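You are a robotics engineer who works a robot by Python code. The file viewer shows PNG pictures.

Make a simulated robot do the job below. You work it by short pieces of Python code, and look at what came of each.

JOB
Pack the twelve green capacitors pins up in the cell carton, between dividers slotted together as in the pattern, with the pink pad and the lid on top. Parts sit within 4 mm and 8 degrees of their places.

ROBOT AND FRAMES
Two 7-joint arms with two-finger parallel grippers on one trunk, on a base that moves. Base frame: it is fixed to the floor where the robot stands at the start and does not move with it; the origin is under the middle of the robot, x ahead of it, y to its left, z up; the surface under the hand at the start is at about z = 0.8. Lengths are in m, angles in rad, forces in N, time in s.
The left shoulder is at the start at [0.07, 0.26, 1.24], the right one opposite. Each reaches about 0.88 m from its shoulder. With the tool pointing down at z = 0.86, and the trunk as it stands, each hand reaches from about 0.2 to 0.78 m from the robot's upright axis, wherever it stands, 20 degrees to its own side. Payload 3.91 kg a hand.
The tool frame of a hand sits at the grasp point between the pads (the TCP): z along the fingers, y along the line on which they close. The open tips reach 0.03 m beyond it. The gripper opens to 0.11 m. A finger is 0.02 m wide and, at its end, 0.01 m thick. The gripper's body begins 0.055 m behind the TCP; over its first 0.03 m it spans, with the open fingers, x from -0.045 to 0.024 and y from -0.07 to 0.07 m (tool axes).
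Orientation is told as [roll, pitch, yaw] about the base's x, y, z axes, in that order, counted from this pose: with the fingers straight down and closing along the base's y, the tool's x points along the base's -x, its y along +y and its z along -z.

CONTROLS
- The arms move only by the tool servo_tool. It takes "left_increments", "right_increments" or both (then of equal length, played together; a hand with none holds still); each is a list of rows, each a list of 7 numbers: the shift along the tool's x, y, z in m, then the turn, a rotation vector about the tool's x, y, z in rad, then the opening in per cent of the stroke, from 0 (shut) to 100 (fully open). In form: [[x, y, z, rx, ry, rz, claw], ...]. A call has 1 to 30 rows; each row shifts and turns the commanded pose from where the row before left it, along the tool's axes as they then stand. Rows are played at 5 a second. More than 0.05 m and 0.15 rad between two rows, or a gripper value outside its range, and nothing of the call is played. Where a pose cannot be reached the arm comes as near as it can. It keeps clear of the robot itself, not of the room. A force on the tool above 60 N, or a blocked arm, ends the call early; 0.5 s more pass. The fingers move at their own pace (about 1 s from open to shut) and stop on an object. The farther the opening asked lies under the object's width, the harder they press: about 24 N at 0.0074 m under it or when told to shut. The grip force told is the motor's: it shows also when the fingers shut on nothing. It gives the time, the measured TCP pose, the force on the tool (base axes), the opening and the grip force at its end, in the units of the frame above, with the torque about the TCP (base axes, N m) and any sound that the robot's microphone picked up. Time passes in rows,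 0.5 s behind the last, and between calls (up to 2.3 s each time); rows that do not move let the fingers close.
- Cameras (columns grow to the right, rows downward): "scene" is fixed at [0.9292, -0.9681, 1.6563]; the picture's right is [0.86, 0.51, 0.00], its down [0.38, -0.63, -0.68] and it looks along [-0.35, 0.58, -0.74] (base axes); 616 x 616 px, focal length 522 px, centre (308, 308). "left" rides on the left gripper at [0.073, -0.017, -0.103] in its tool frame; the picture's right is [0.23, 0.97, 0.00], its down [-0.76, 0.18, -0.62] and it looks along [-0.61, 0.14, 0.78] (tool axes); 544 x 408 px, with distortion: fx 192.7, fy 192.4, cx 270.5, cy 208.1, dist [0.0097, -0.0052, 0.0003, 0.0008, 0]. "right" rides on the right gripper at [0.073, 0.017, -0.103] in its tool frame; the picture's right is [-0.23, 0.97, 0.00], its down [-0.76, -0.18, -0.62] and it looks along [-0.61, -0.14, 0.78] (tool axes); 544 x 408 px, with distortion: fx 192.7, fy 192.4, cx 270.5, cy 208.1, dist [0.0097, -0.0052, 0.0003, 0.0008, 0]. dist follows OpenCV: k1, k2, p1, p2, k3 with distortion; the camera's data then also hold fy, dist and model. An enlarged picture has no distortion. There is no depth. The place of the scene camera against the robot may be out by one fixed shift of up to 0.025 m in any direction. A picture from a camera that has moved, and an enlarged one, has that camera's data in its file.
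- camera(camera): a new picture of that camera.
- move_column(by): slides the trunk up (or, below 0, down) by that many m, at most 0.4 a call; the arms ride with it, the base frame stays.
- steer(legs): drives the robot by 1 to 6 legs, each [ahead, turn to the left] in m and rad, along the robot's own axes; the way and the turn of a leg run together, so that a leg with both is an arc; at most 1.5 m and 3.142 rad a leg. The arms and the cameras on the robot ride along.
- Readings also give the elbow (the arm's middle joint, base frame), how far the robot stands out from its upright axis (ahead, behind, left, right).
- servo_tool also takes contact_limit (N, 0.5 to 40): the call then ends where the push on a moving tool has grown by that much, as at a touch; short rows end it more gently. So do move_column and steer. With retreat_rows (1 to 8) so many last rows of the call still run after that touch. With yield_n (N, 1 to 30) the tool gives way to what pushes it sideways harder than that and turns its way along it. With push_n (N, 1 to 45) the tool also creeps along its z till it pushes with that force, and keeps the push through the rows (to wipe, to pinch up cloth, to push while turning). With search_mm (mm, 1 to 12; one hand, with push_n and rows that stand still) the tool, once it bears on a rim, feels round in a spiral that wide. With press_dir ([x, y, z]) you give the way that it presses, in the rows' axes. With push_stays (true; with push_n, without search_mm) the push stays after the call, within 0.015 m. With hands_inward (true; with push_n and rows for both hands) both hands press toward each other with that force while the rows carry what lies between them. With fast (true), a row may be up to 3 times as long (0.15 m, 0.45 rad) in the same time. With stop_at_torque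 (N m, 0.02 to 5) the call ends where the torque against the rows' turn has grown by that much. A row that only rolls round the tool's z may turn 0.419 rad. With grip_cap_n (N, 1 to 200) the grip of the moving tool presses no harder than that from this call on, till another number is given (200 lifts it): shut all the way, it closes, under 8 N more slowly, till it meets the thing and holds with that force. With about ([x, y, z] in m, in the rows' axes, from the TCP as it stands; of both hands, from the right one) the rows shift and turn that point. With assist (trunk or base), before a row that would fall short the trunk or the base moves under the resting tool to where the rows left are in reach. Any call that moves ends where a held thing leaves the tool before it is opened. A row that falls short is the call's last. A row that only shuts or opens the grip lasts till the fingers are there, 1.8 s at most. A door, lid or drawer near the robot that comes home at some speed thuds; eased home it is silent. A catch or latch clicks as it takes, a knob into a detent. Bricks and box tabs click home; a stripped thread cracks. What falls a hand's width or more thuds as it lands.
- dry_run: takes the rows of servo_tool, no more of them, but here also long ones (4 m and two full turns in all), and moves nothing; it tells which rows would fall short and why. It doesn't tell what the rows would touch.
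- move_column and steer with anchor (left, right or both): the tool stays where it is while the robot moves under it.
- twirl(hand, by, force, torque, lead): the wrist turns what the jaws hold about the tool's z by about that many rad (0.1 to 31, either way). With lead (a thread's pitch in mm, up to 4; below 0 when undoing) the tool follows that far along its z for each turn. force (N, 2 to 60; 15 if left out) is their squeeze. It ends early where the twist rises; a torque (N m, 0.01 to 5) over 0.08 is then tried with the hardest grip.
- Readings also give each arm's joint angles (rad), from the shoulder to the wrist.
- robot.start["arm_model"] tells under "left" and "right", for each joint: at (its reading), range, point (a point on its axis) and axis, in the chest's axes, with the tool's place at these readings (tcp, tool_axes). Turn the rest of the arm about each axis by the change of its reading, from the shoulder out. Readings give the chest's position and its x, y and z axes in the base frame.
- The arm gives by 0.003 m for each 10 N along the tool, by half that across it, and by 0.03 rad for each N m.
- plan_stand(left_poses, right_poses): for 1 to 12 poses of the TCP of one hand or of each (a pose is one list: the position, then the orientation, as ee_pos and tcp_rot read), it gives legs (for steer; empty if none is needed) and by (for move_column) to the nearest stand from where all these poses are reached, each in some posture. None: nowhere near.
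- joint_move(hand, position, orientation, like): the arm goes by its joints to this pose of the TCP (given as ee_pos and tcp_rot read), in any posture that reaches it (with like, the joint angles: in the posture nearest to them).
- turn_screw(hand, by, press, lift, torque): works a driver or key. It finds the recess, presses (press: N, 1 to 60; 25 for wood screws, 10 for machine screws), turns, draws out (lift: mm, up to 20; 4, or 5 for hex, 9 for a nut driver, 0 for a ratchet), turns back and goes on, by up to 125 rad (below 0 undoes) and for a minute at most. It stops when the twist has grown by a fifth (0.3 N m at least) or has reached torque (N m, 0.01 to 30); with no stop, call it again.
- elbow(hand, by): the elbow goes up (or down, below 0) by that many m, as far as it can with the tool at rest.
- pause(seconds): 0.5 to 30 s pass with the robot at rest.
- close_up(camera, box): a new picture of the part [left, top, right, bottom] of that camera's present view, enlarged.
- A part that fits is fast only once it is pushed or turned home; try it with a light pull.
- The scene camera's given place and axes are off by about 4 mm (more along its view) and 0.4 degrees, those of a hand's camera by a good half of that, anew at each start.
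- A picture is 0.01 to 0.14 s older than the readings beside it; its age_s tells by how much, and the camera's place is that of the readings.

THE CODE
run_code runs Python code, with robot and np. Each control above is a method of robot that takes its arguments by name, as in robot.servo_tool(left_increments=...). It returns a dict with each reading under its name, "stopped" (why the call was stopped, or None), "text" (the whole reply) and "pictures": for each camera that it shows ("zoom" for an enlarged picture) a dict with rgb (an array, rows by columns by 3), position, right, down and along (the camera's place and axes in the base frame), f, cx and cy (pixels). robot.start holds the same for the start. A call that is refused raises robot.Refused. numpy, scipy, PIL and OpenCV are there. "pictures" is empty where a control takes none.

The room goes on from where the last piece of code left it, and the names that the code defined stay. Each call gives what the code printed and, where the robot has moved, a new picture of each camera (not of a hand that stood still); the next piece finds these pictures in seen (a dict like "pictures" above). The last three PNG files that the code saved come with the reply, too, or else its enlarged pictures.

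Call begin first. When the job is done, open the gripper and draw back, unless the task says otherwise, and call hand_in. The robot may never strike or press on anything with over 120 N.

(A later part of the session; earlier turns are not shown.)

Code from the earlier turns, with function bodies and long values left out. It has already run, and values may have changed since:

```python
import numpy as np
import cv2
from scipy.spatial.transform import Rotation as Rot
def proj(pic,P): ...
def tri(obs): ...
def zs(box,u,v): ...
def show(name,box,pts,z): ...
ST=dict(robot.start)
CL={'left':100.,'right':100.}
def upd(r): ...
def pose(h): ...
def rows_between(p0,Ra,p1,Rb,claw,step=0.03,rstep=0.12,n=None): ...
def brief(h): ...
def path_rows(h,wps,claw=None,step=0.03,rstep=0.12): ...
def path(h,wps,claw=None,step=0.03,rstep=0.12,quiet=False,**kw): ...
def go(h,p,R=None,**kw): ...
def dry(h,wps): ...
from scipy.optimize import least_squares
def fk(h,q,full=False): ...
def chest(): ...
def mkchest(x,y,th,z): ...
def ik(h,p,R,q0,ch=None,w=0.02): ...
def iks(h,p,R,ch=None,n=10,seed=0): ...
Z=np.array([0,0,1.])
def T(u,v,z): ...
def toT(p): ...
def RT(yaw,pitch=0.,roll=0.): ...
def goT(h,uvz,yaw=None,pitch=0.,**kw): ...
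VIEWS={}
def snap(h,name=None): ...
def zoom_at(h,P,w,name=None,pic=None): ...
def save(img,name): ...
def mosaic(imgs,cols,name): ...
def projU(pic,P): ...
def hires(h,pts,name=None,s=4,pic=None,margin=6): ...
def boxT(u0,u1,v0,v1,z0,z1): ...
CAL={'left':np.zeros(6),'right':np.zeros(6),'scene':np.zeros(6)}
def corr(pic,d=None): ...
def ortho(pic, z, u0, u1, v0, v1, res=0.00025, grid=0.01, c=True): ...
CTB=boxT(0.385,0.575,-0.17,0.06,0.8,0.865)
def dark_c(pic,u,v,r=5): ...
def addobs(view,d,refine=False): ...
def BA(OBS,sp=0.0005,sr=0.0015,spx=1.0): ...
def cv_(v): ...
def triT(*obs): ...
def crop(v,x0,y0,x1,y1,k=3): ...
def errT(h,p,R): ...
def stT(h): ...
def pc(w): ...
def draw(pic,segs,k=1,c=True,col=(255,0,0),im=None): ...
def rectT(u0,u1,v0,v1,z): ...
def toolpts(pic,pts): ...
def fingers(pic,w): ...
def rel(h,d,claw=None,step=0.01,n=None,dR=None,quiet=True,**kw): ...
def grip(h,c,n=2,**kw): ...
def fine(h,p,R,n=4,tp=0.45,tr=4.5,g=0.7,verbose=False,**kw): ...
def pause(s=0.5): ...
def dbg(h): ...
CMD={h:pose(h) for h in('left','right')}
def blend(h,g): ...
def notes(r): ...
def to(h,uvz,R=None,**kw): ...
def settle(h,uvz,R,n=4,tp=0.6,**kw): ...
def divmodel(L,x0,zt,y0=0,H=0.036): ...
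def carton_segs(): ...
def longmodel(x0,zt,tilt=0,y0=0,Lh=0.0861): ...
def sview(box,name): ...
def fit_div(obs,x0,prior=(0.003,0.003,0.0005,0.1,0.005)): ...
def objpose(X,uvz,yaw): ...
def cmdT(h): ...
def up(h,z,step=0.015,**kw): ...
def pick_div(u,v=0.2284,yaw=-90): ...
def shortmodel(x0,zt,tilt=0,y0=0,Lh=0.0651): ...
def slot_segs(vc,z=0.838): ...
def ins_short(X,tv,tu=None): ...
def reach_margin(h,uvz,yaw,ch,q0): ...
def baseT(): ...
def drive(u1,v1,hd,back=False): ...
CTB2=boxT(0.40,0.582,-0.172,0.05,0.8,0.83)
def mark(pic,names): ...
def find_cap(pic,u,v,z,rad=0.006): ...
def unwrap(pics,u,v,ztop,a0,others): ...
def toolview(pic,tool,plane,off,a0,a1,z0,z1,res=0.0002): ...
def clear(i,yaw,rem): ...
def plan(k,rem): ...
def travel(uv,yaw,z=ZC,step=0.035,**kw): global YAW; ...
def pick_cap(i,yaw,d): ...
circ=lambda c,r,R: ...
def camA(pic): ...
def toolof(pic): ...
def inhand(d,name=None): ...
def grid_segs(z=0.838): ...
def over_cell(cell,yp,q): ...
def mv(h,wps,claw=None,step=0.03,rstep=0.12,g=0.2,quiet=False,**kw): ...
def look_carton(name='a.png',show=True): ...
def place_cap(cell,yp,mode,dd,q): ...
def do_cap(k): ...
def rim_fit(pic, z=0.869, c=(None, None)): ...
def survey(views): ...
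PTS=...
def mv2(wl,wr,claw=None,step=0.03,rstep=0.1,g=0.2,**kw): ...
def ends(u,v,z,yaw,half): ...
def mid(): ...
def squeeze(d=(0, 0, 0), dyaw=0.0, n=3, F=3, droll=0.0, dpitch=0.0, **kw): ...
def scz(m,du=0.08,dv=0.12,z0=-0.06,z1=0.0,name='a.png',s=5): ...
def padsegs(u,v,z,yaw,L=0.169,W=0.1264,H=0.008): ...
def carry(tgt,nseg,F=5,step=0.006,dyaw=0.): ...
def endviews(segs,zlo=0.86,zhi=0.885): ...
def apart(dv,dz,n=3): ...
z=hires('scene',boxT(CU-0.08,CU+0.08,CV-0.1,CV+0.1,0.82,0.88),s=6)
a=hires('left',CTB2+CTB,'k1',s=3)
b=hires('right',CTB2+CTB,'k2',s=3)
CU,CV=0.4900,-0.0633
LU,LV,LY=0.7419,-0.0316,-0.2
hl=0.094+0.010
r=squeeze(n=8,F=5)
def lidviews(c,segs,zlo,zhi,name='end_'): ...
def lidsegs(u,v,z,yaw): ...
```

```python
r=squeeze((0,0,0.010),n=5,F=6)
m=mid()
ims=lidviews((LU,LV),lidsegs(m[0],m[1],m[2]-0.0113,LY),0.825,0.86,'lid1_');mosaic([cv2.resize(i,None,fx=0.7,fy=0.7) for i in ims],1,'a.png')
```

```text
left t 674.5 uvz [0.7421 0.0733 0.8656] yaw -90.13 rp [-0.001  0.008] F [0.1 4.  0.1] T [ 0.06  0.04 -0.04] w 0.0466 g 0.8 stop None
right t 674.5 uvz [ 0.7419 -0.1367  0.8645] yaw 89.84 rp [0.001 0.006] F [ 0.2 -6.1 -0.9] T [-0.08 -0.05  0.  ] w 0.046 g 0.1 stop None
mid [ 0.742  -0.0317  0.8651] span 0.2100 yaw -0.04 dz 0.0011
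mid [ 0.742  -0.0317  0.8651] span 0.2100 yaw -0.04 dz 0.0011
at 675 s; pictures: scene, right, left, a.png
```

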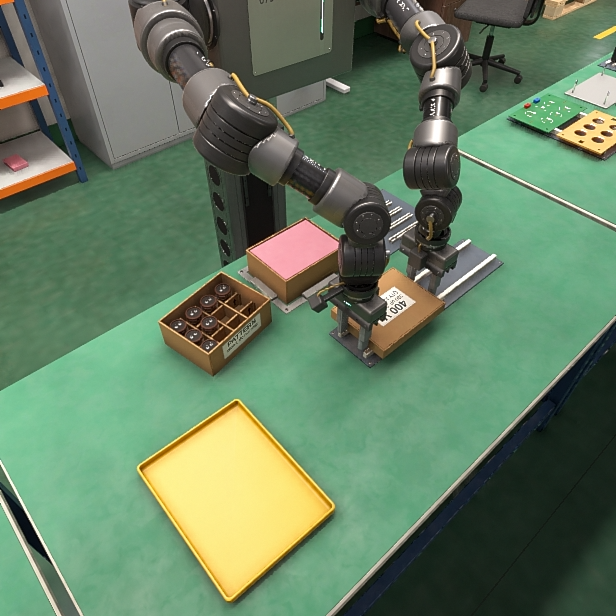

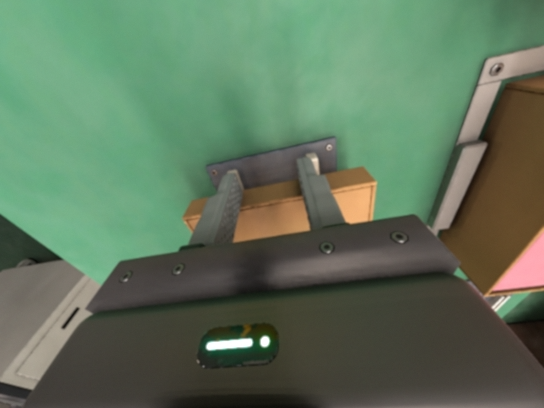

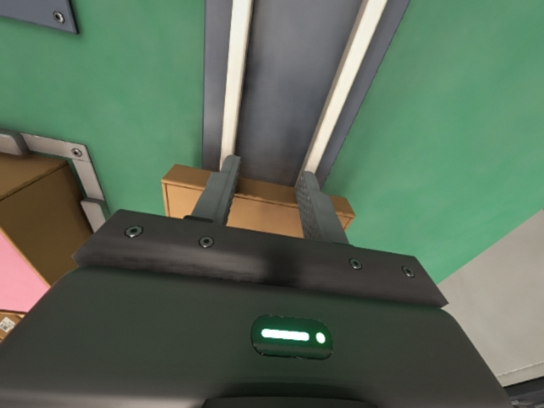

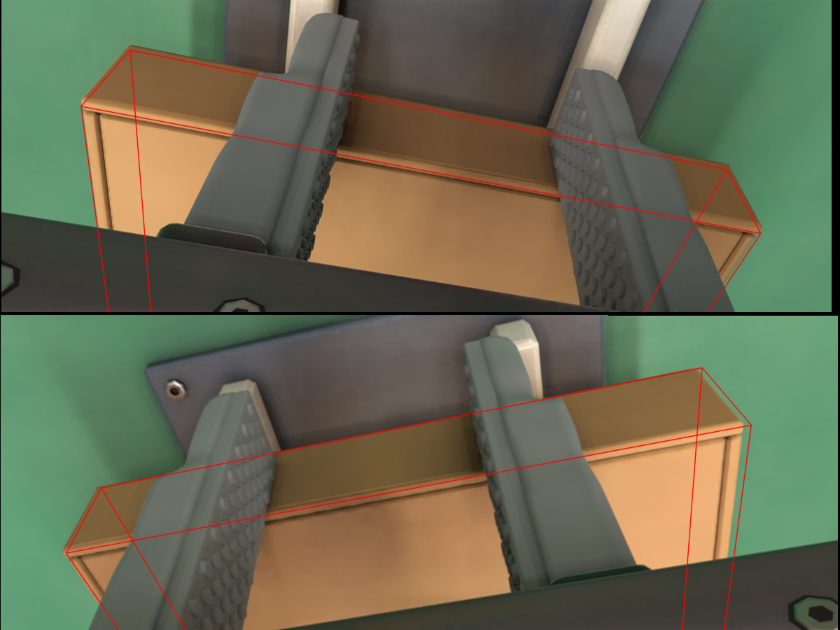

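```python
r=squeeze((0,0,0.054),n=12,F=6)
carry((CU,CV,0.918),2,F=6,step=0.005,dyaw=0.1)
m=mid()
cart=carton_segs()[:1]+[rectT(CU-0.069,CU+0.069,CV-0.09,CV+0.09,0.80)]+[[T(CU+a*0.069,CV+b*0.09,0.8),T(CU+a*0.069,CV+b*0.09,0.869)] for a in(-1,1) for b in(-1,1)]
ims=lidviews((CU,CV),[],0.80,0.91,'lid2_');mosaic(ims,1,'a.png')
z=hires('scene',boxT(CU-0.085,CU+0.085,CV-0.105,CV+0.105,0.8,0.91),'lid2_s',s=6);save(z['rgb'],'b.png')
```

```text
left t 677.4 uvz [0.7423 0.0732 0.919 ] yaw -90.13 rp [-0.001  0.006] F [-0.6  5.  -0.9] T [ 0.09 -0.    0.  ] w 0.0466 g 0.4 stop None
right t 677.4 uvz [ 0.7412 -0.1365  0.9184] yaw 89.78 rp [0.001 0.006] F [ 0.8 -5.2 -0.1] T [-0.05 -0.01 -0.02] w 0.046 g 0.9 stop None
mid [ 0.7418 -0.0317  0.9187] span 0.2097 yaw -0.29 dz 0.0006
left t 683.0 uvz [0.6163 0.0578 0.9203] yaw -90.13 rp [-0.003  0.011] F [-0.7  5.5 -0.9] T [ 0.11 -0.02 -0.05] w 0.0466 g 0.3 stop None
right t 683.0 uvz [ 0.6167 -0.1513  0.9195] yaw 89.78 rp [0.001 0.007] F [ 0.4 -6.1  0.1] T [-0.05 -0.04 -0.03] w 0.046 g 0.2 stop None
mid [ 0.6165 -0.0467  0.9199] span 0.2091 yaw 0.12 dz 0.0008
left t 688.7 uvz [0.4908 0.0403 0.9179] yaw -90.13 rp [-0.003  0.009] F [-0.4  4.8 -0.2] T [ 0.05  0.03 -0.03] w 0.0466 g 0.2 stop None
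right t 688.7 uvz [ 0.4906 -0.1678  0.917 ] yaw 89.95 rp [-0.     0.004] F [-0.6 -4.8  0.1] T [-0.06 -0.02 -0.05] w 0.046 g 0.0 stop None
mid [ 0.4907 -0.0637  0.9175] span 0.2081 yaw -0.06 dz 0.0009
mid [ 0.4907 -0.0637  0.9175] span 0.2081 yaw -0.06 dz 0.0009
at 689 s; pictures: scene, right, left, a.png, b.png
```

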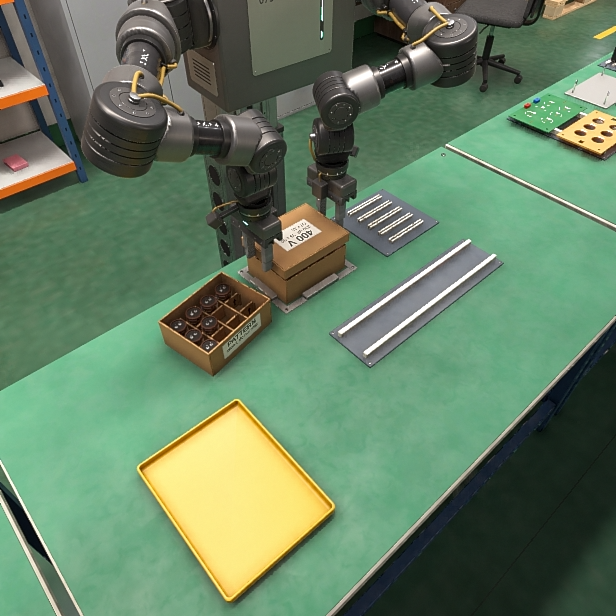

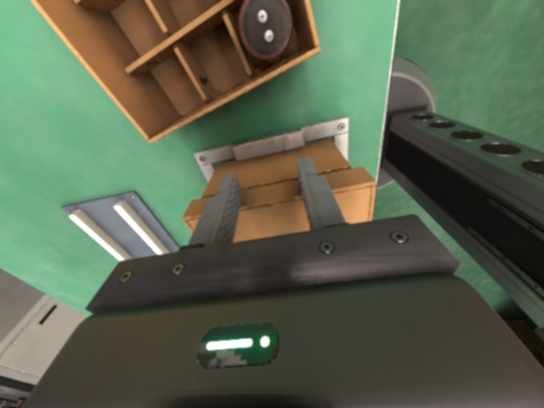

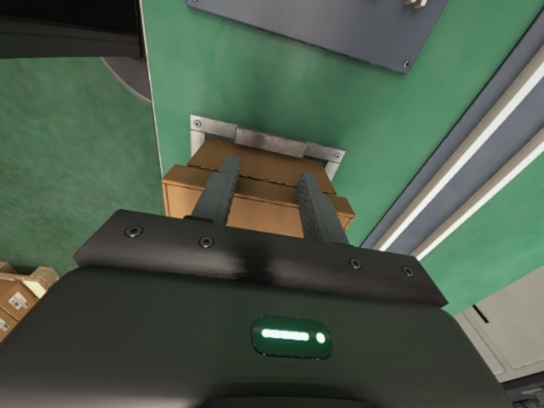

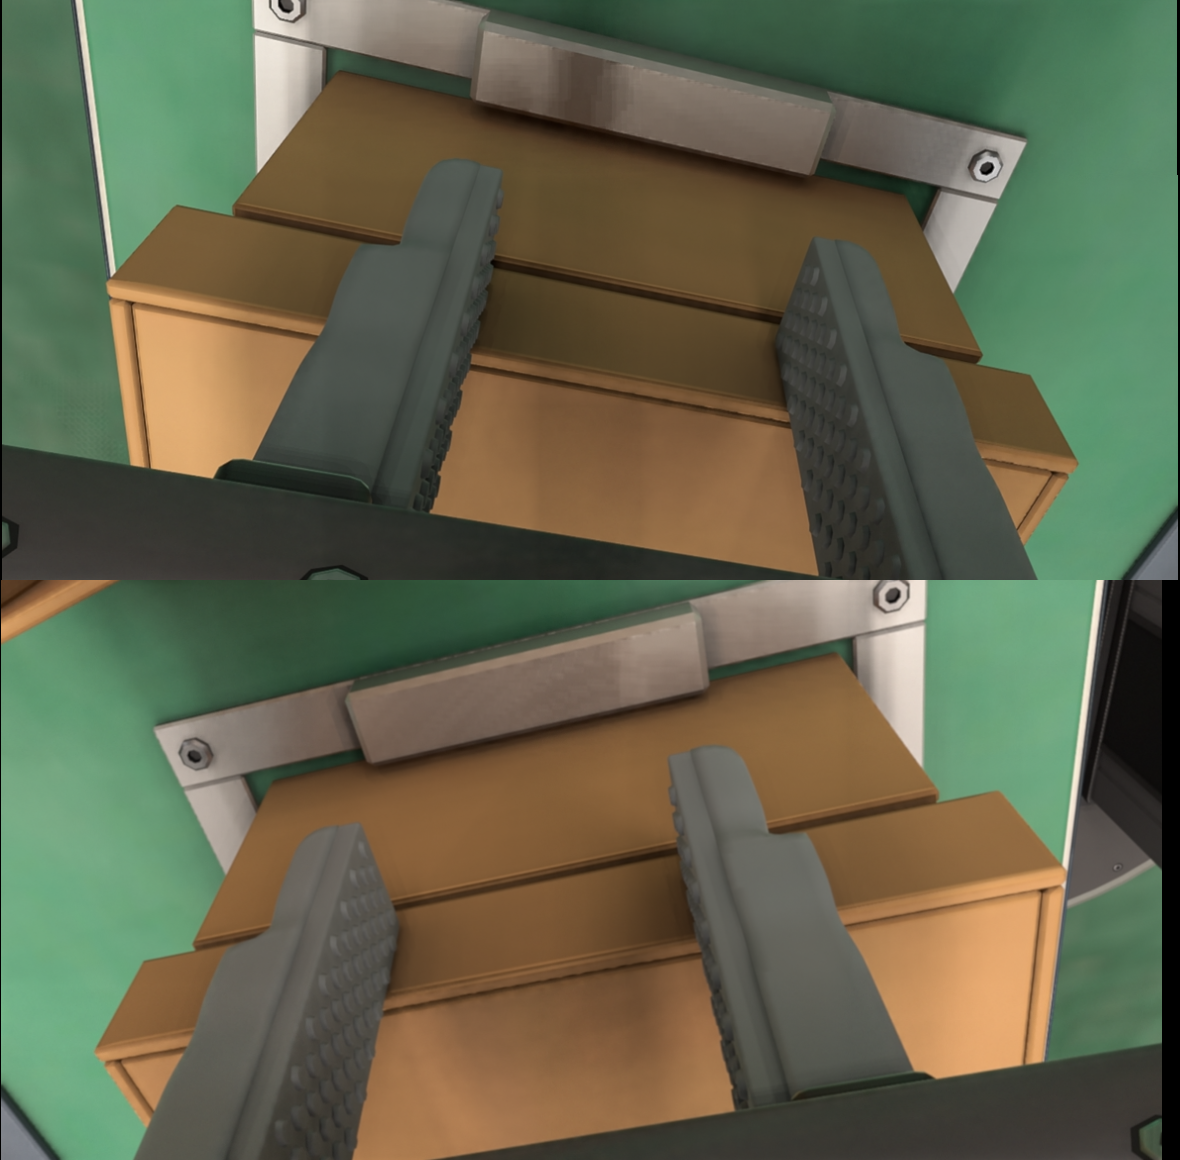

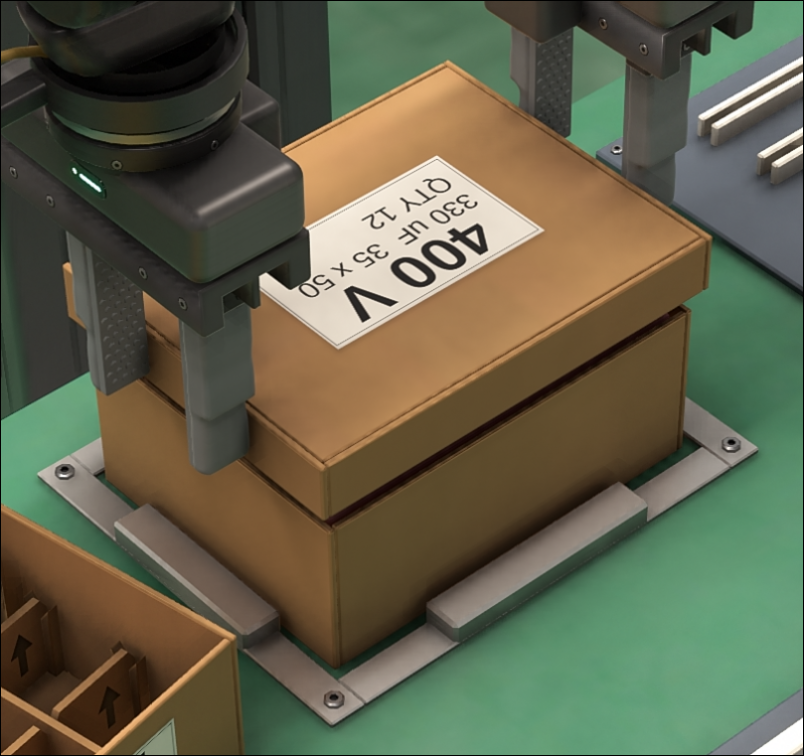

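```python
SG={'nl':(-1,1),'fl':(1,1),'nr':(-1,-1),'fr':(1,-1)}
def fit_lid(obs,z0):
    views=list(obs)
    def model(x,k):
        if k[0]=='C': return PTS[k]
        a,b=SG[k[2:]]
        if k[0]=='K':
            return T(CU+x[6],CV+x[7],0)+Rot.from_euler('z',x[8]).as_matrix()@T(a*0.069,b*0.09,0.8685 if k[1]=='t' else 0.8)
        return T(CU+x[0],CV+x[1],z0+x[2])+Rot.from_rotvec(T(*x[3:6])).as_matrix()@T(a*(0.0734+x[9]),b*(0.094+x[10]),(0.025+x[11]) if k[1]=='t' else 0)
    def f(x):
        e=[]
        for i,v in enumerate(views):
            d=x[12+6*i:18+6*i];pic=corr(VIEWS[v],CAL[VIEWS[v]['cam']]+d)
            for k,uv in obs[v].items(): e+=list((proj(pic,model(x,k))[0]-uv)/1.5)
            e+=list(d/np.r_[[0.0015]*3,[0.003]*3])
        return np.r_[e,x[9:12]/0.0005]
    s=least_squares(f,np.zeros(12+6*len(views)),x_scale=0.001);x=s.x
    print('lid-carton du,dv mm',((x[:2]-x[6:8])*1000).round(2),'bottom z %.4f'%(z0+x[2]),'roll,pitch,yaw deg',np.degrees([x[3],x[4],x[5]-x[8]]).round(2),'size',(x[9:12]*1000).round(1),'carton',(x[6:8]*1000).round(1),np.degrees(x[8]).round(2),'rms',np.sqrt((s.fun**2).mean()).round(2))
    return x
OL={'lid2_left':dict(Ktnl=(234,208),Ktfl=(982,352),Kbnl=(338,70),Kbfl=(906,196),Cnl=(286,4),Cfl=(986,166),Lbnl=(177,205),Lbfl=(1031,375),Ltnl=(106,282),Ltfl=(1079,463)),
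'lid2_right':dict(Ktfr=(193,361),Ktnr=(938,213),Kbfr=(274,201),Kbnr=(838,72),Cfr=(195,174),Cnr=(891,16),Lbfr=(143,381),Lbnr=(1000,211),Ltfr=(95,472),Ltnr=(1066,291)),
'lid2_s':dict(Lbfr=(329,521),Lbfl=(708,288),Ltfr=(327,466),Ltfl=(712,238),Ltnl=(447,60),Ktfr=(334,527),Ktfl=(691,309),Cnr=(64,470),Cfr=(334,699),Cfl=(731,444))}
x=fit_lid(OL,0.881)
```

```text
lid-carton du,dv mm [-0.65 -0.34] bottom z 0.8794 roll,pitch,yaw deg [-0.24 -0.21 -0.18] size [ 0.7 -0.  -0.3] carton [-0.8  0.2] 0.18 rms 0.84
at 689 s; pictures: none, as the robot has not moved
```

```python
r=squeeze((0.0006,0.0003,-0.008),dyaw=0.15,n=6,F=5)
def fz(): return toT(ST['left_wrist_force'])[2],toT(ST['right_wrist_force'])[2]
for k in range(3):
    r=squeeze((0,0,-0.0025),n=3,F=5)
    if sum(fz())>2.5 or r['bad']: print('resists');break
z=hires('scene',boxT(CU-0.085,CU+0.085,CV-0.105,CV+0.105,0.8,0.91),'lid3_s',s=6);save(z['rgb'],'b.png')
ims=lidviews((CU,CV),[],0.80,0.90,'lid3_');mosaic(ims,1,'a.png')
```

```text
left t 690.2 uvz [0.49   0.0412 0.909 ] yaw -90.13 rp [-0.003  0.009] F [-1.   5.3  0.4] T [ 0.08 -0.01  0.01] w 0.0466 g 0.5 stop None
right t 690.2 uvz [ 0.4896 -0.1682  0.9088] yaw 89.95 rp [-0.     0.004] F [-0.2 -5.2 -0.3] T [-0.09  0.    0.01] w 0.046 g 0.0 stop None
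mid [ 0.4898 -0.0635  0.9089] span 0.2094 yaw -0.12 dz 0.0002
left t 691.1 uvz [0.4916 0.0408 0.9073] yaw -90.24 rp [-0.002  0.008] F [-0.   4.1  0.2] T [ 0.02 -0.04 -0.05] w 0.0466 g 0.0 stop None
right t 691.1 uvz [ 0.4896 -0.1677  0.9071] yaw 89.84 rp [0.    0.004] F [ 1.  -4.3 -1. ] T [-0.04 -0.03 -0.05] w 0.046 g 0.1 stop None
mid [ 0.4906 -0.0634  0.9072] span 0.2084 yaw -0.55 dz 0.0002
left t 692.1 uvz [0.4917 0.0411 0.9041] yaw -90.24 rp [-0.002  0.008] F [-1.4  4.1 -0.7] T [0.05 0.03 0.01] w 0.0466 g 0.1 stop None
right t 692.1 uvz [ 0.4899 -0.169   0.9046] yaw 89.84 rp [0.    0.004] F [ 0.6 -4.2  0. ] T [-0.07 -0.02 -0.03] w 0.046 g 0.2 stop None
mid [ 0.4908 -0.064   0.9043] span 0.2101 yaw -0.48 dz -0.0005
left t 693.0 uvz [0.4912 0.041  0.9016] yaw -90.24 rp [-0.002  0.008] F [ 0.5  4.1 -0.1] T [0.02 0.08 0.01] w 0.0466 g 0.0 stop None
right t 693.0 uvz [ 0.4906 -0.168   0.9023] yaw 89.84 rp [0.    0.004] F [-1.1 -3.7 -0.6] T [-0.05 -0.07 -0.03] w 0.046 g 0.1 stop None
mid [ 0.4909 -0.0635  0.902 ] span 0.2090 yaw -0.19 dz -0.0007
at 693 s; pictures: scene, right, left, b.png, a.png
```

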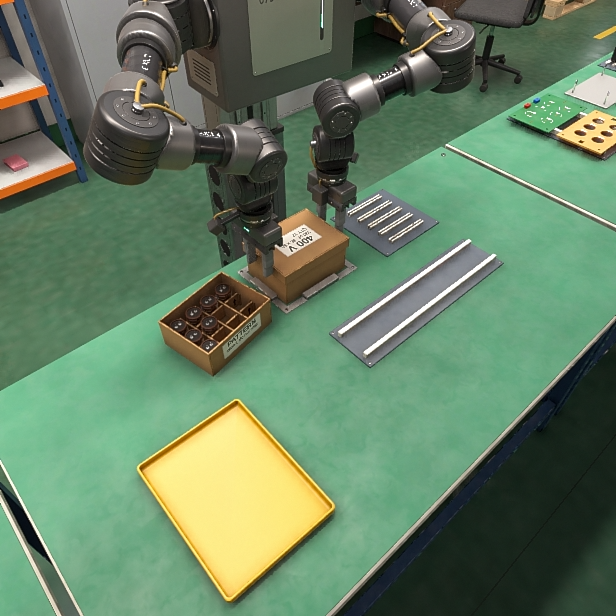

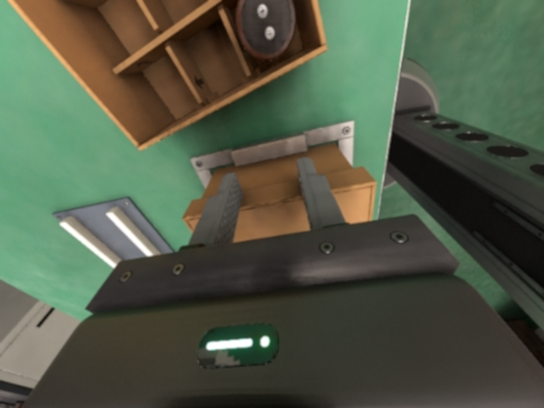

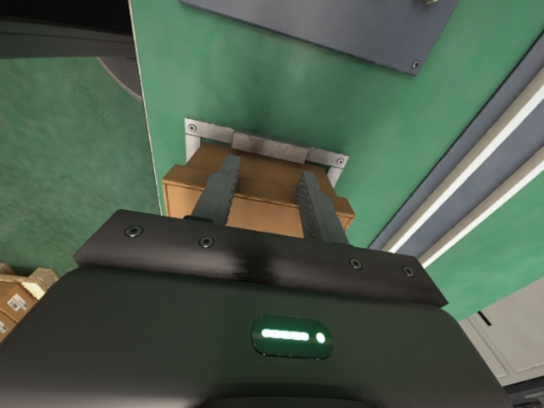

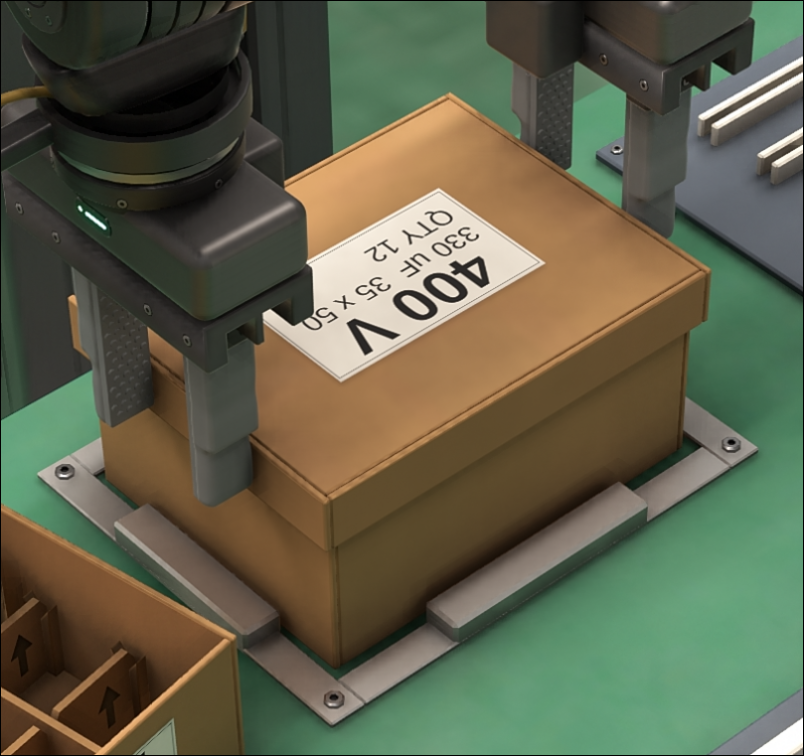

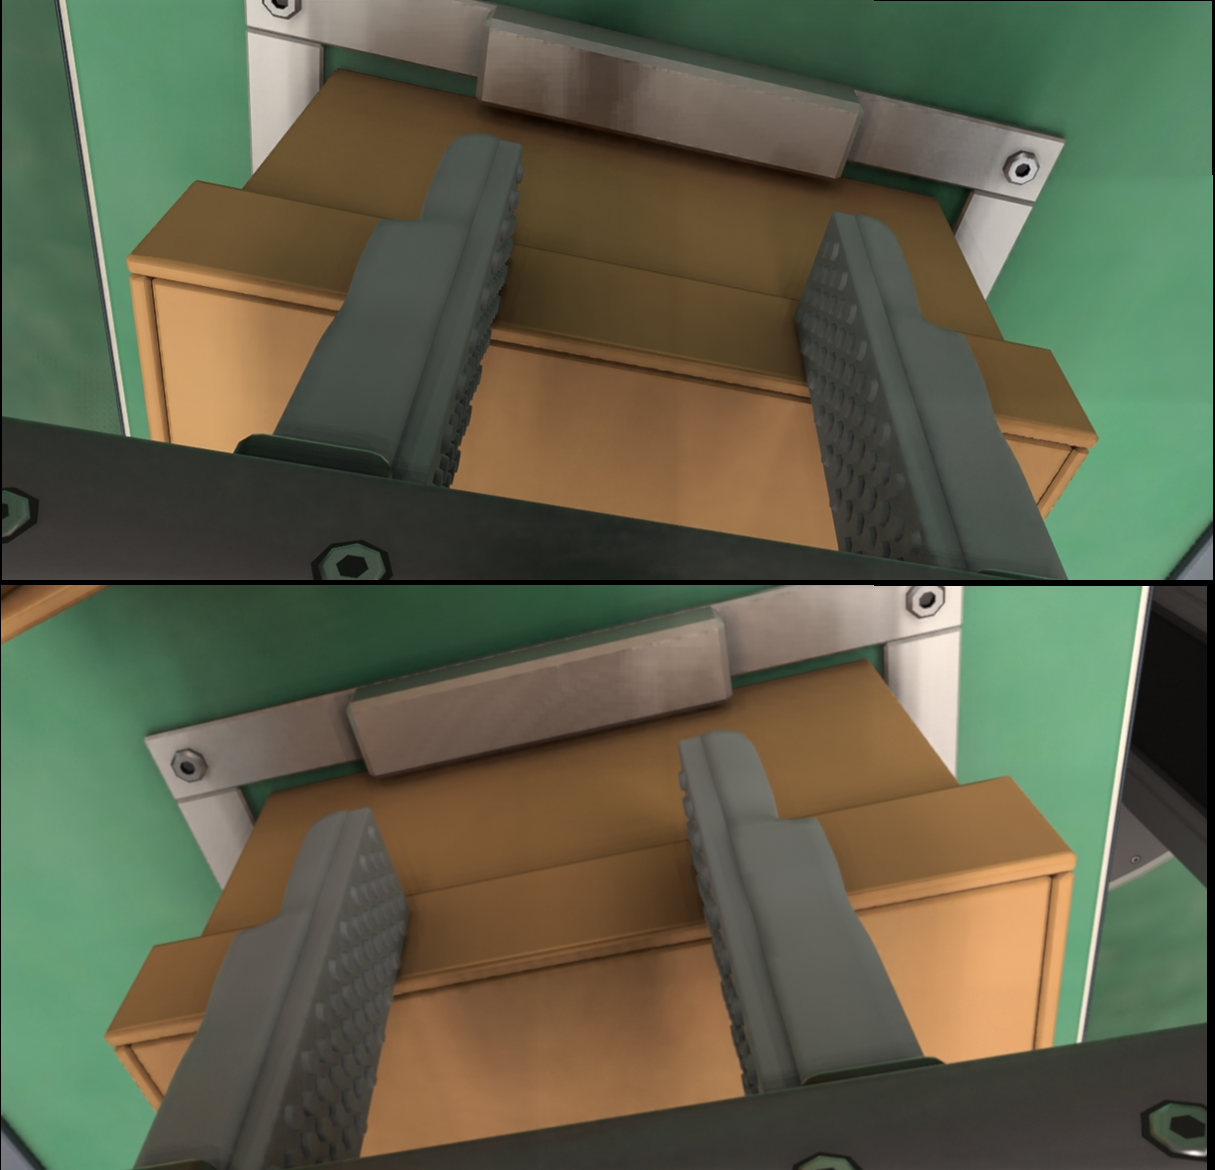

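```python
r=squeeze((0,0,-0.012),n=8,F=5)
for k in range(6):
    if sum(fz())>3 or r['bad']: print('bears');break
    r=squeeze((0,0,-0.002),n=3,F=5)
pause();print(fz(),ST['left_mean force'],ST['right_mean force'])
```

```text
left t 695.1 uvz [0.4903 0.0403 0.8898] yaw -90.24 rp [-0.002  0.01 ] F [-1.9  4.7 -0.4] T [ 0.09 -0.05 -0.02] w 0.0466 g 0.2 stop None
right t 695.1 uvz [ 0.4897 -0.1669  0.8914] yaw 89.73 rp [0.002 0.008] F [-0.5 -5.6 -1. ] T [-0.1   0.03 -0.01] w 0.046 g 0.1 stop None
mid [ 0.49   -0.0633  0.8906] span 0.2072 yaw -0.17 dz -0.0016
left t 696.3 uvz [0.4909 0.0398 0.8875] yaw -90.13 rp [-0.002  0.008] F [-0.4  4.6 -0.9] T [0.03 0.02 0.01] w 0.0466 g 0.4 stop None
right t 696.3 uvz [ 0.4898 -0.1677  0.8876] yaw 89.84 rp [0.002 0.008] F [-0.3 -5.4 -1. ] T [-0.06 -0.04  0.02] w 0.046 g 0.1 stop None
mid [ 0.4904 -0.0639  0.8875] span 0.2075 yaw -0.28 dz -0.0001
left t 697.3 uvz [0.4918 0.0418 0.8863] yaw -90.24 rp [-0.002  0.01 ] F [-0.5  6.4 -0.3] T [ 0.09  0.08 -0.05] w 0.0466 g 0.1 stop None
right t 697.3 uvz [ 0.4904 -0.1681  0.8854] yaw 89.73 rp [0.002 0.008] F [-0.4 -5.   0.5] T [-0.13 -0.06 -0.07] w 0.046 g 0.1 stop None
mid [ 0.4911 -0.0632  0.8859] span 0.2099 yaw -0.39 dz 0.0009
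left t 698.2 uvz [0.4916 0.0416 0.8855] yaw -90.24 rp [0.   0.01] F [-0.5  5.4  1.8] T [ 0.06  0.06 -0.04] w 0.0466 g 0.7 stop None
right t 698.2 uvz [ 0.491  -0.1686  0.8825] yaw 89.73 rp [0.002 0.008] F [ 0.4 -6.6  1.5] T [-0.09 -0.04 -0.03] w 0.046 g 0.6 stop None
mid [ 0.4913 -0.0635  0.884 ] span 0.2102 yaw -0.17 dz 0.0030
bears
(np.float64(2.9), np.float64(1.1)) [1.45, 5.94, 2.0] [-2.01, -6.4, 1.46]
at 699 s; pictures: scene, right, left
```

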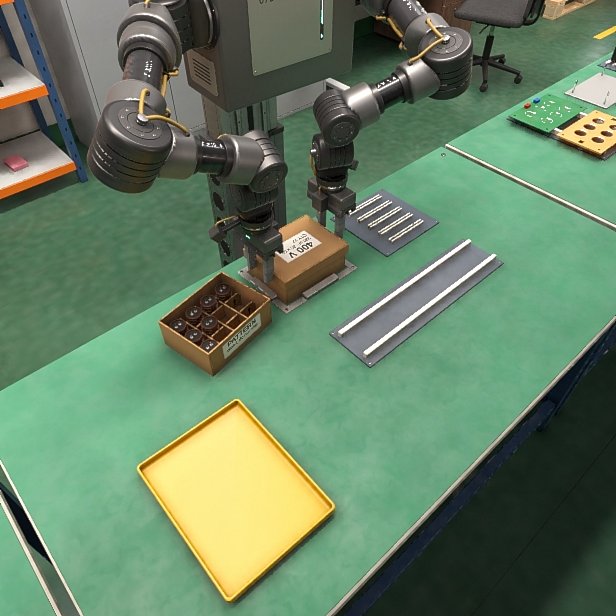

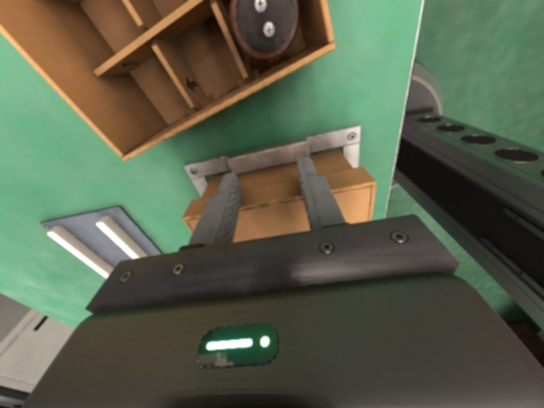

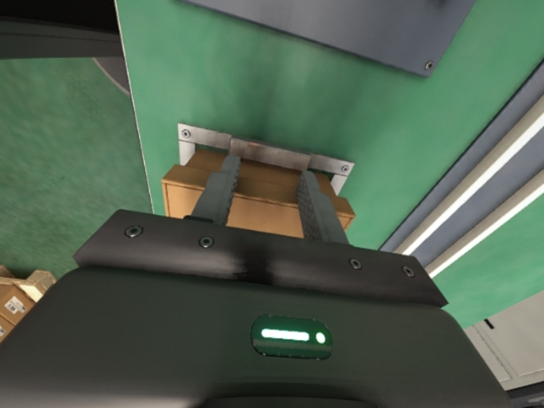

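```python
apart(0.008,0.0005,4)
apart(0.003,0.06,5)
mv2(((CU,CV,0.945),RT(-90)),((0.52,-0.28,1.0),RT(90)),claw=pc(0.07),step=0.02)
to('left',(CU,CV,0.912),RT(-90),step=0.012)
r=to('left',(CU,CV,0.895),RT(-90),step=0.002,contact_limit=3)
z1=pose('left')[0][2]-0.0295
c=cmdT('left');r=to('left',(c[0],c[1],c[2]-0.0003),RT(-90),step=0.0001,push_n=8);r=upd(robot.servo_tool(left_increments=[[0,0,0,0,0,0,CL['left']]]*5,push_n=8));notes(r);stT('left')
print('lid top at touch %.4f, under 8 N %.4f'%(z1,pose('left')[0][2]-0.0295))
CMD['left']=pose('left');up('left',0.92,step=0.005);to('left',(0.49,-0.05,0.99),RT(-90),claw=100,step=0.02);pause()
a=hires('left',CTB2+CTB,'z1',s=3)
to('left',(0.52,0.25,1.03),RT(-90),step=0.03);pause()
z=hires('scene',boxT(CU-0.085,CU+0.085,CV-0.105,CV+0.105,0.8,0.89),'z2',s=6)
segs=lidsegs(CU,CV,0.872,0)
save(draw(z,segs),'b.png');save(draw(a,segs[:1]),'a.png')
```

```text
left t 700.0 uvz [0.4902 0.0463 0.8846] yaw -90.13 rp [0.    0.004] F [0.2 0.6 0. ] T [ 0.03 -0.01  0.01] w 0.0465 g 0.0 stop None
right t 700.0 uvz [ 0.4902 -0.1744  0.8841] yaw 89.90 rp [0.003 0.003] F [0.7 0.2 0. ] T [-0.01 -0.03 -0.06] w 0.0459 g 0.2 stop None
left t 702.3 uvz [0.4905 0.05   0.9444] yaw -90.13 rp [0.    0.004] F [-0.2  0.   0.4] T [0.01 0.01 0.02] w 0.0465 g 0.0 stop None
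right t 702.3 uvz [ 0.4908 -0.1764  0.9447] yaw 89.78 rp [0.003 0.003] F [0.1 0.4 0.1] T [ 0.02 -0.03 -0.02] w 0.0459 g 0.1 stop None
   >> left hand out of reach, approached as far as the arm can: row 7 (row 7: joint 2, 5 at its end (1 is at the shoulder); short by 0.016 m and 0.0 rad)
left t 704.7 uvz [ 0.4904 -0.0474  0.9447] yaw -89.67 rp [ 0.002 -0.008] F [ 0.8  0.5 -0.5] T [-0.06  0.    0.01] w 0.0704 g 0.1 stop None
right t 704.7 uvz [ 0.52   -0.2793  0.9987] yaw 89.90 rp [0.003 0.001] F [-0.6  0.3  0.3] T [ 0.03 -0.01  0.  ] w 0.0697 g 0.1 stop None
   >> left hand out of reach, approached as far as the arm can: row 2 (row 2: joint 2, 5 at its end (1 is at the shoulder); short by 0.01 m and 0.017 rad)
left t 705.2 uvz [ 0.4904 -0.0487  0.9361] yaw -89.73 rp [-0.001 -0.014] F [-1.3  0.4 -0.1] T [ 0.04  0.02 -0.01] w 0.0704 g 0.1 stop None
   >> left hand out of reach, approached as far as the arm can: row 8 (row 8: joint 2, 5 at its end (1 is at the shoulder); short by 0.004 m and 0.017 rad)
left t 707.0 uvz [ 0.4919 -0.0512  0.9238] yaw -89.73 rp [-0.001 -0.014] F [ 0.7 -0.2  0.1] T [0.   0.03 0.03] w 0.0704 g 0.1 stop None
   >> left hand out of reach, approached as far as the arm can: row 3 (row 3: joint 2, 5 at its end (1 is at the shoulder); short by 0.0 m and 0.0 rad)
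left t 707.9 uvz [ 0.4901 -0.0477  0.917 ] yaw -90.24 rp [-0.011 -0.005] F [-0.6  0.5  0. ] T [ 0.01 -0.01  0.01] w 0.0704 g 0.0 stop None
left t 709.2 uvz [ 0.491  -0.0493  0.9055] yaw -90.24 rp [-0.011 -0.007] F [-1.4 -0.1 -0.1] T [ 0.01 -0.02  0.02] w 0.0704 g 0.1 stop None
lid top at touch 0.8943, under 8 N 0.8760
left t 710.2 uvz [ 0.491  -0.0483  0.9188] yaw -90.24 rp [-0.01  -0.007] F [-0.1  0.4 -0.2] T [0.   0.02 0.01] w 0.0704 g 0.1 stop None
   >> left hand out of reach, approached as far as the arm can: row 3 (row 3: joint 2, 5 at its end (1 is at the shoulder); short by 0.009 m and 0.017 rad)
left t 711.3 uvz [ 0.4901 -0.0479  0.9641] yaw -90.13 rp [ 0.005 -0.008] F [ 0.2  0.1 -0.2] T [-0.   -0.02  0.01] w 0.1102 g 0.0 stop None
left t 714.5 uvz [0.5185 0.2509 1.0282] yaw -90.07 rp [-0.005 -0.001] F [-0.  -0.3  0.2] T [-0.    0.01  0.02] w 0.1102 g 0.0 stop None
at 715 s; pictures: scene, right, left, b.png, a.png
```

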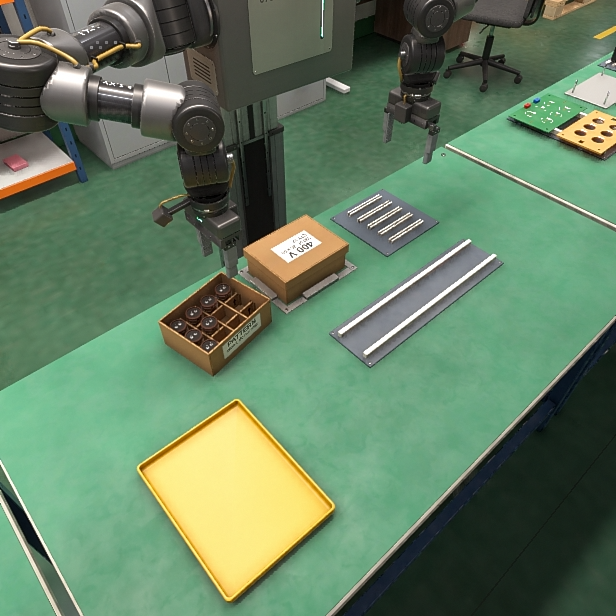

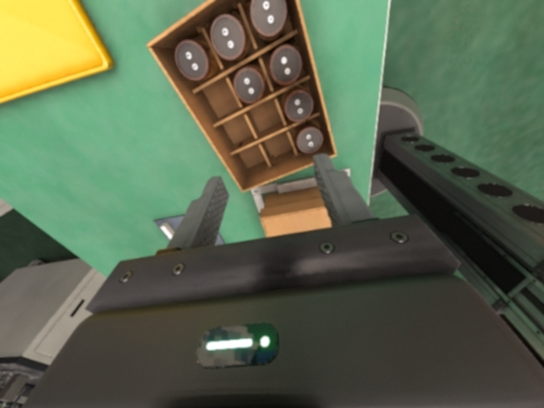

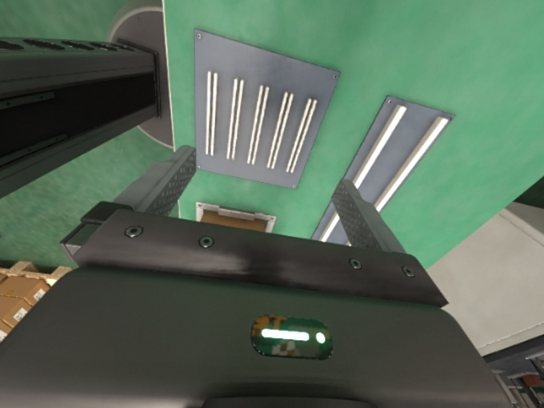

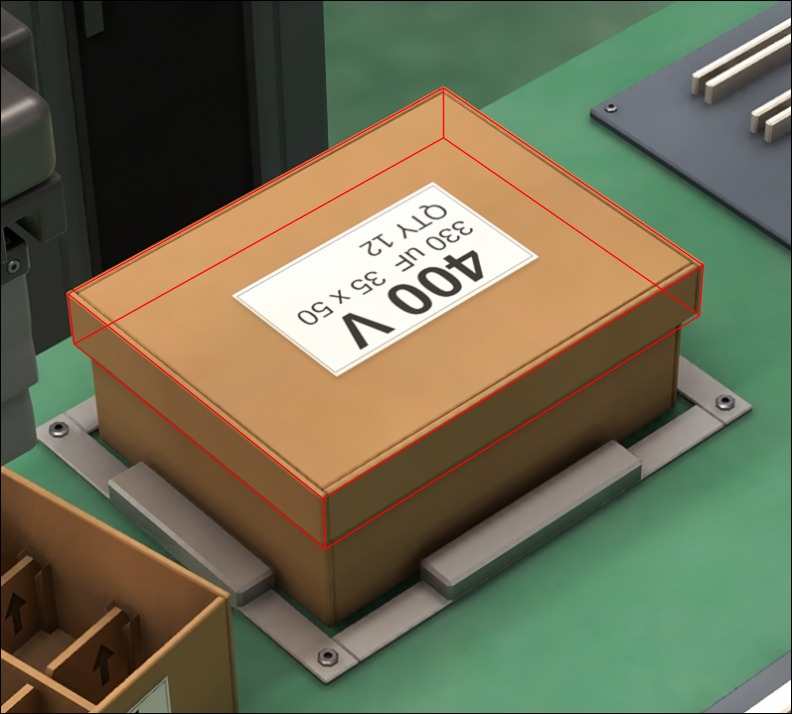

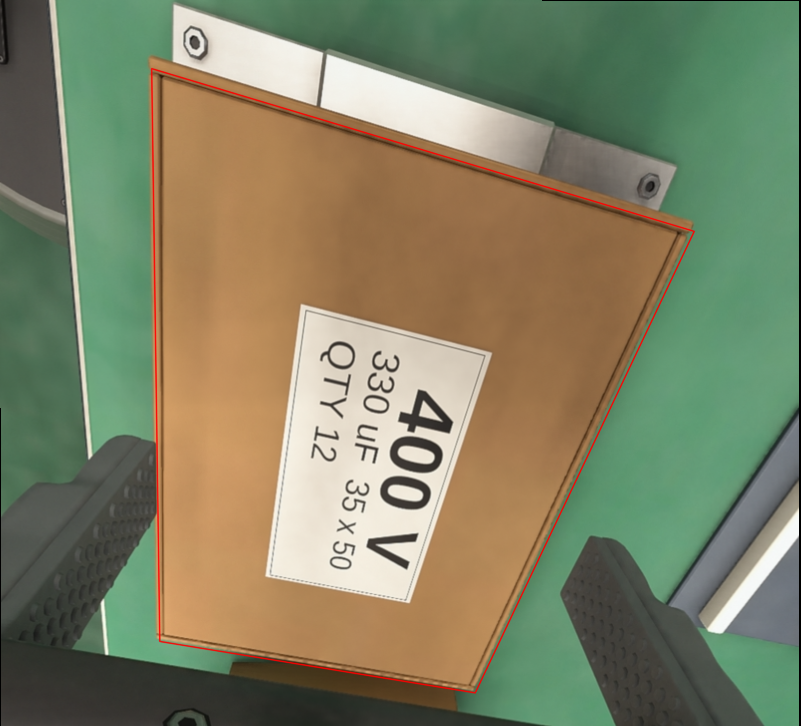

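```python
r=to('right',(CU,CV,0.96),RT(90),claw=pc(0.07),step=0.025);assert not r['bad']
r=to('right',(CU,CV,0.912),RT(90),step=0.012);assert not r['bad']
r=to('right',(CU,CV,0.896),RT(90),step=0.002,contact_limit=3)
z1=pose('right')[0][2]-0.0295
r=upd(robot.servo_tool(right_increments=[[0,0,0,0,0,0,CL['right']]]*8,push_n=8));notes(r);stT('right');print(ST.get('right_mean force'))
print('lid top at touch %.4f, under 8 N %.4f'%(z1,pose('right')[0][2]-0.0295))
CMD['right']=pose('right');up('right',0.92,step=0.005)
mv('right',[((CU,CV-0.01,1.0),RT(90)),((0.50,-0.2,1.1),RT(90))],claw=100,step=0.025)
to('left',(0.52,0.35,1.1),RT(-90),step=0.03);pause(1.0)
z=hires('scene',boxT(CU-0.085,CU+0.085,CV-0.105,CV+0.105,0.8,0.89),'z2',s=6)
save(draw(z,lidsegs(CU,CV,0.872,0)),'b.png')
```

```text
right t 718.0 uvz [ 0.4888 -0.0629  0.9618] yaw 90.30 rp [-0.004 -0.003] F [-0.4 -0.3  0.4] T [ 0.03 -0.01 -0.03] w 0.0697 g 0.0 stop None
right t 719.5 uvz [ 0.4904 -0.0626  0.9127] yaw 90.30 rp [-0.004 -0.003] F [0.1 0.3 0.9] T [ 0.01 -0.02 -0.03] w 0.0697 g 0.1 stop None
right t 721.5 uvz [ 0.4894 -0.0634  0.904 ] yaw 90.41 rp [-0.002 -0.002] F [ 0.4 -0.5 -0.3] T [-0.02  0.   -0.01] w 0.0697 g 0.1 stop touch
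right t 723.3 uvz [ 0.4885 -0.0638  0.9026] yaw 90.30 rp [-0.002 -0.002] F [-0.2 -1.1  7.1] T [-0.03  0.06  0.01] w 0.0697 g 0.0 stop None
[-0.43, -0.49, 6.87]
lid top at touch 0.8745, under 8 N 0.8731
right t 724.5 uvz [ 0.4899 -0.0632  0.918 ] yaw 90.41 rp [-0.004 -0.003] F [ 0.3 -0.  -0.4] T [-0.02  0.    0.01] w 0.0697 g 0.1 stop None
right t 727.6 uvz [ 0.4991 -0.2006  1.0987] yaw 89.90 rp [-0.003 -0.004] F [-0.4 -0.2 -0.3] T [0.04 0.   0.  ] w 0.11 g 0.0 stop None
left t 729.2 uvz [0.5222 0.3529 1.1002] yaw -90.13 rp [-0.017 -0.003] F [-0.3  0.1 -0.7] T [-0.03  0.02 -0.02] w 0.1102 g 0.0 stop None
at 730 s; pictures: scene, right, left, b.png
```

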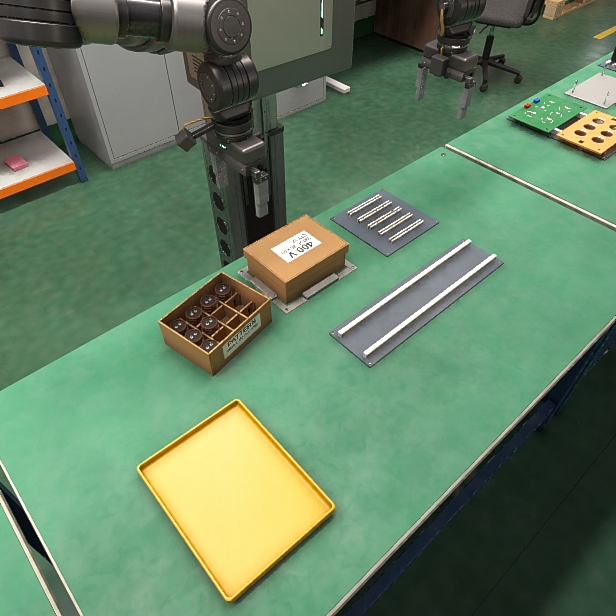

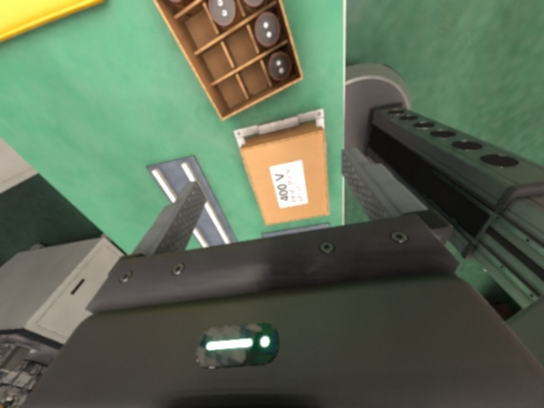

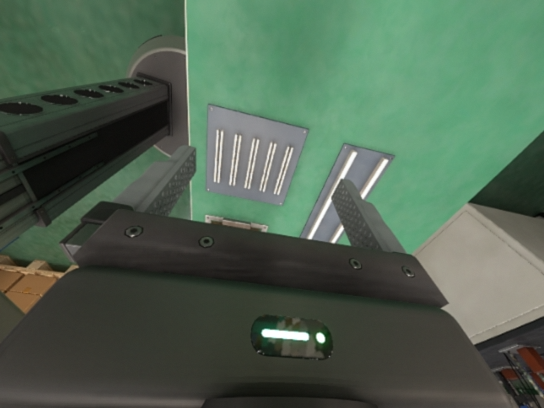

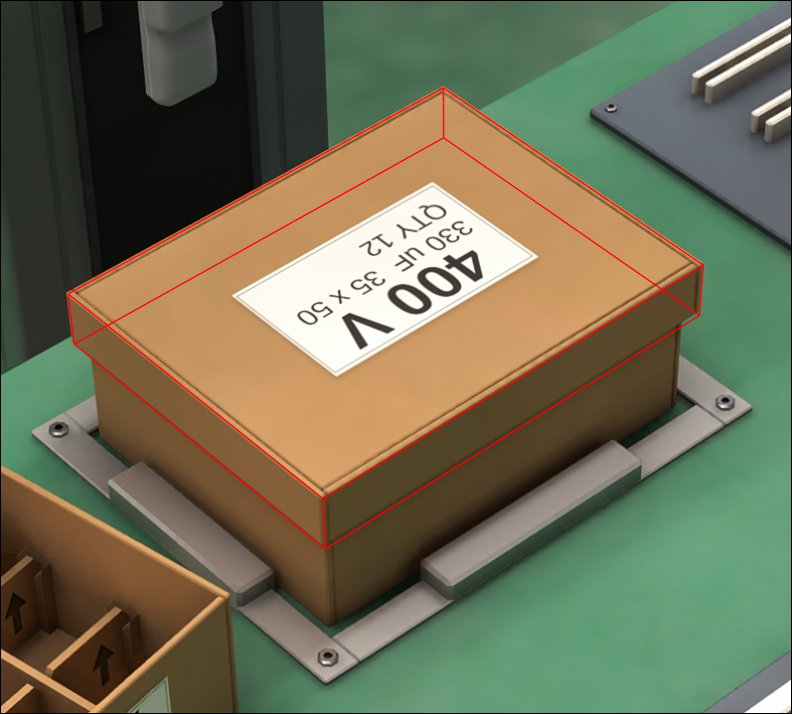

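Request:
hand_in()

```text
Handed in.
```

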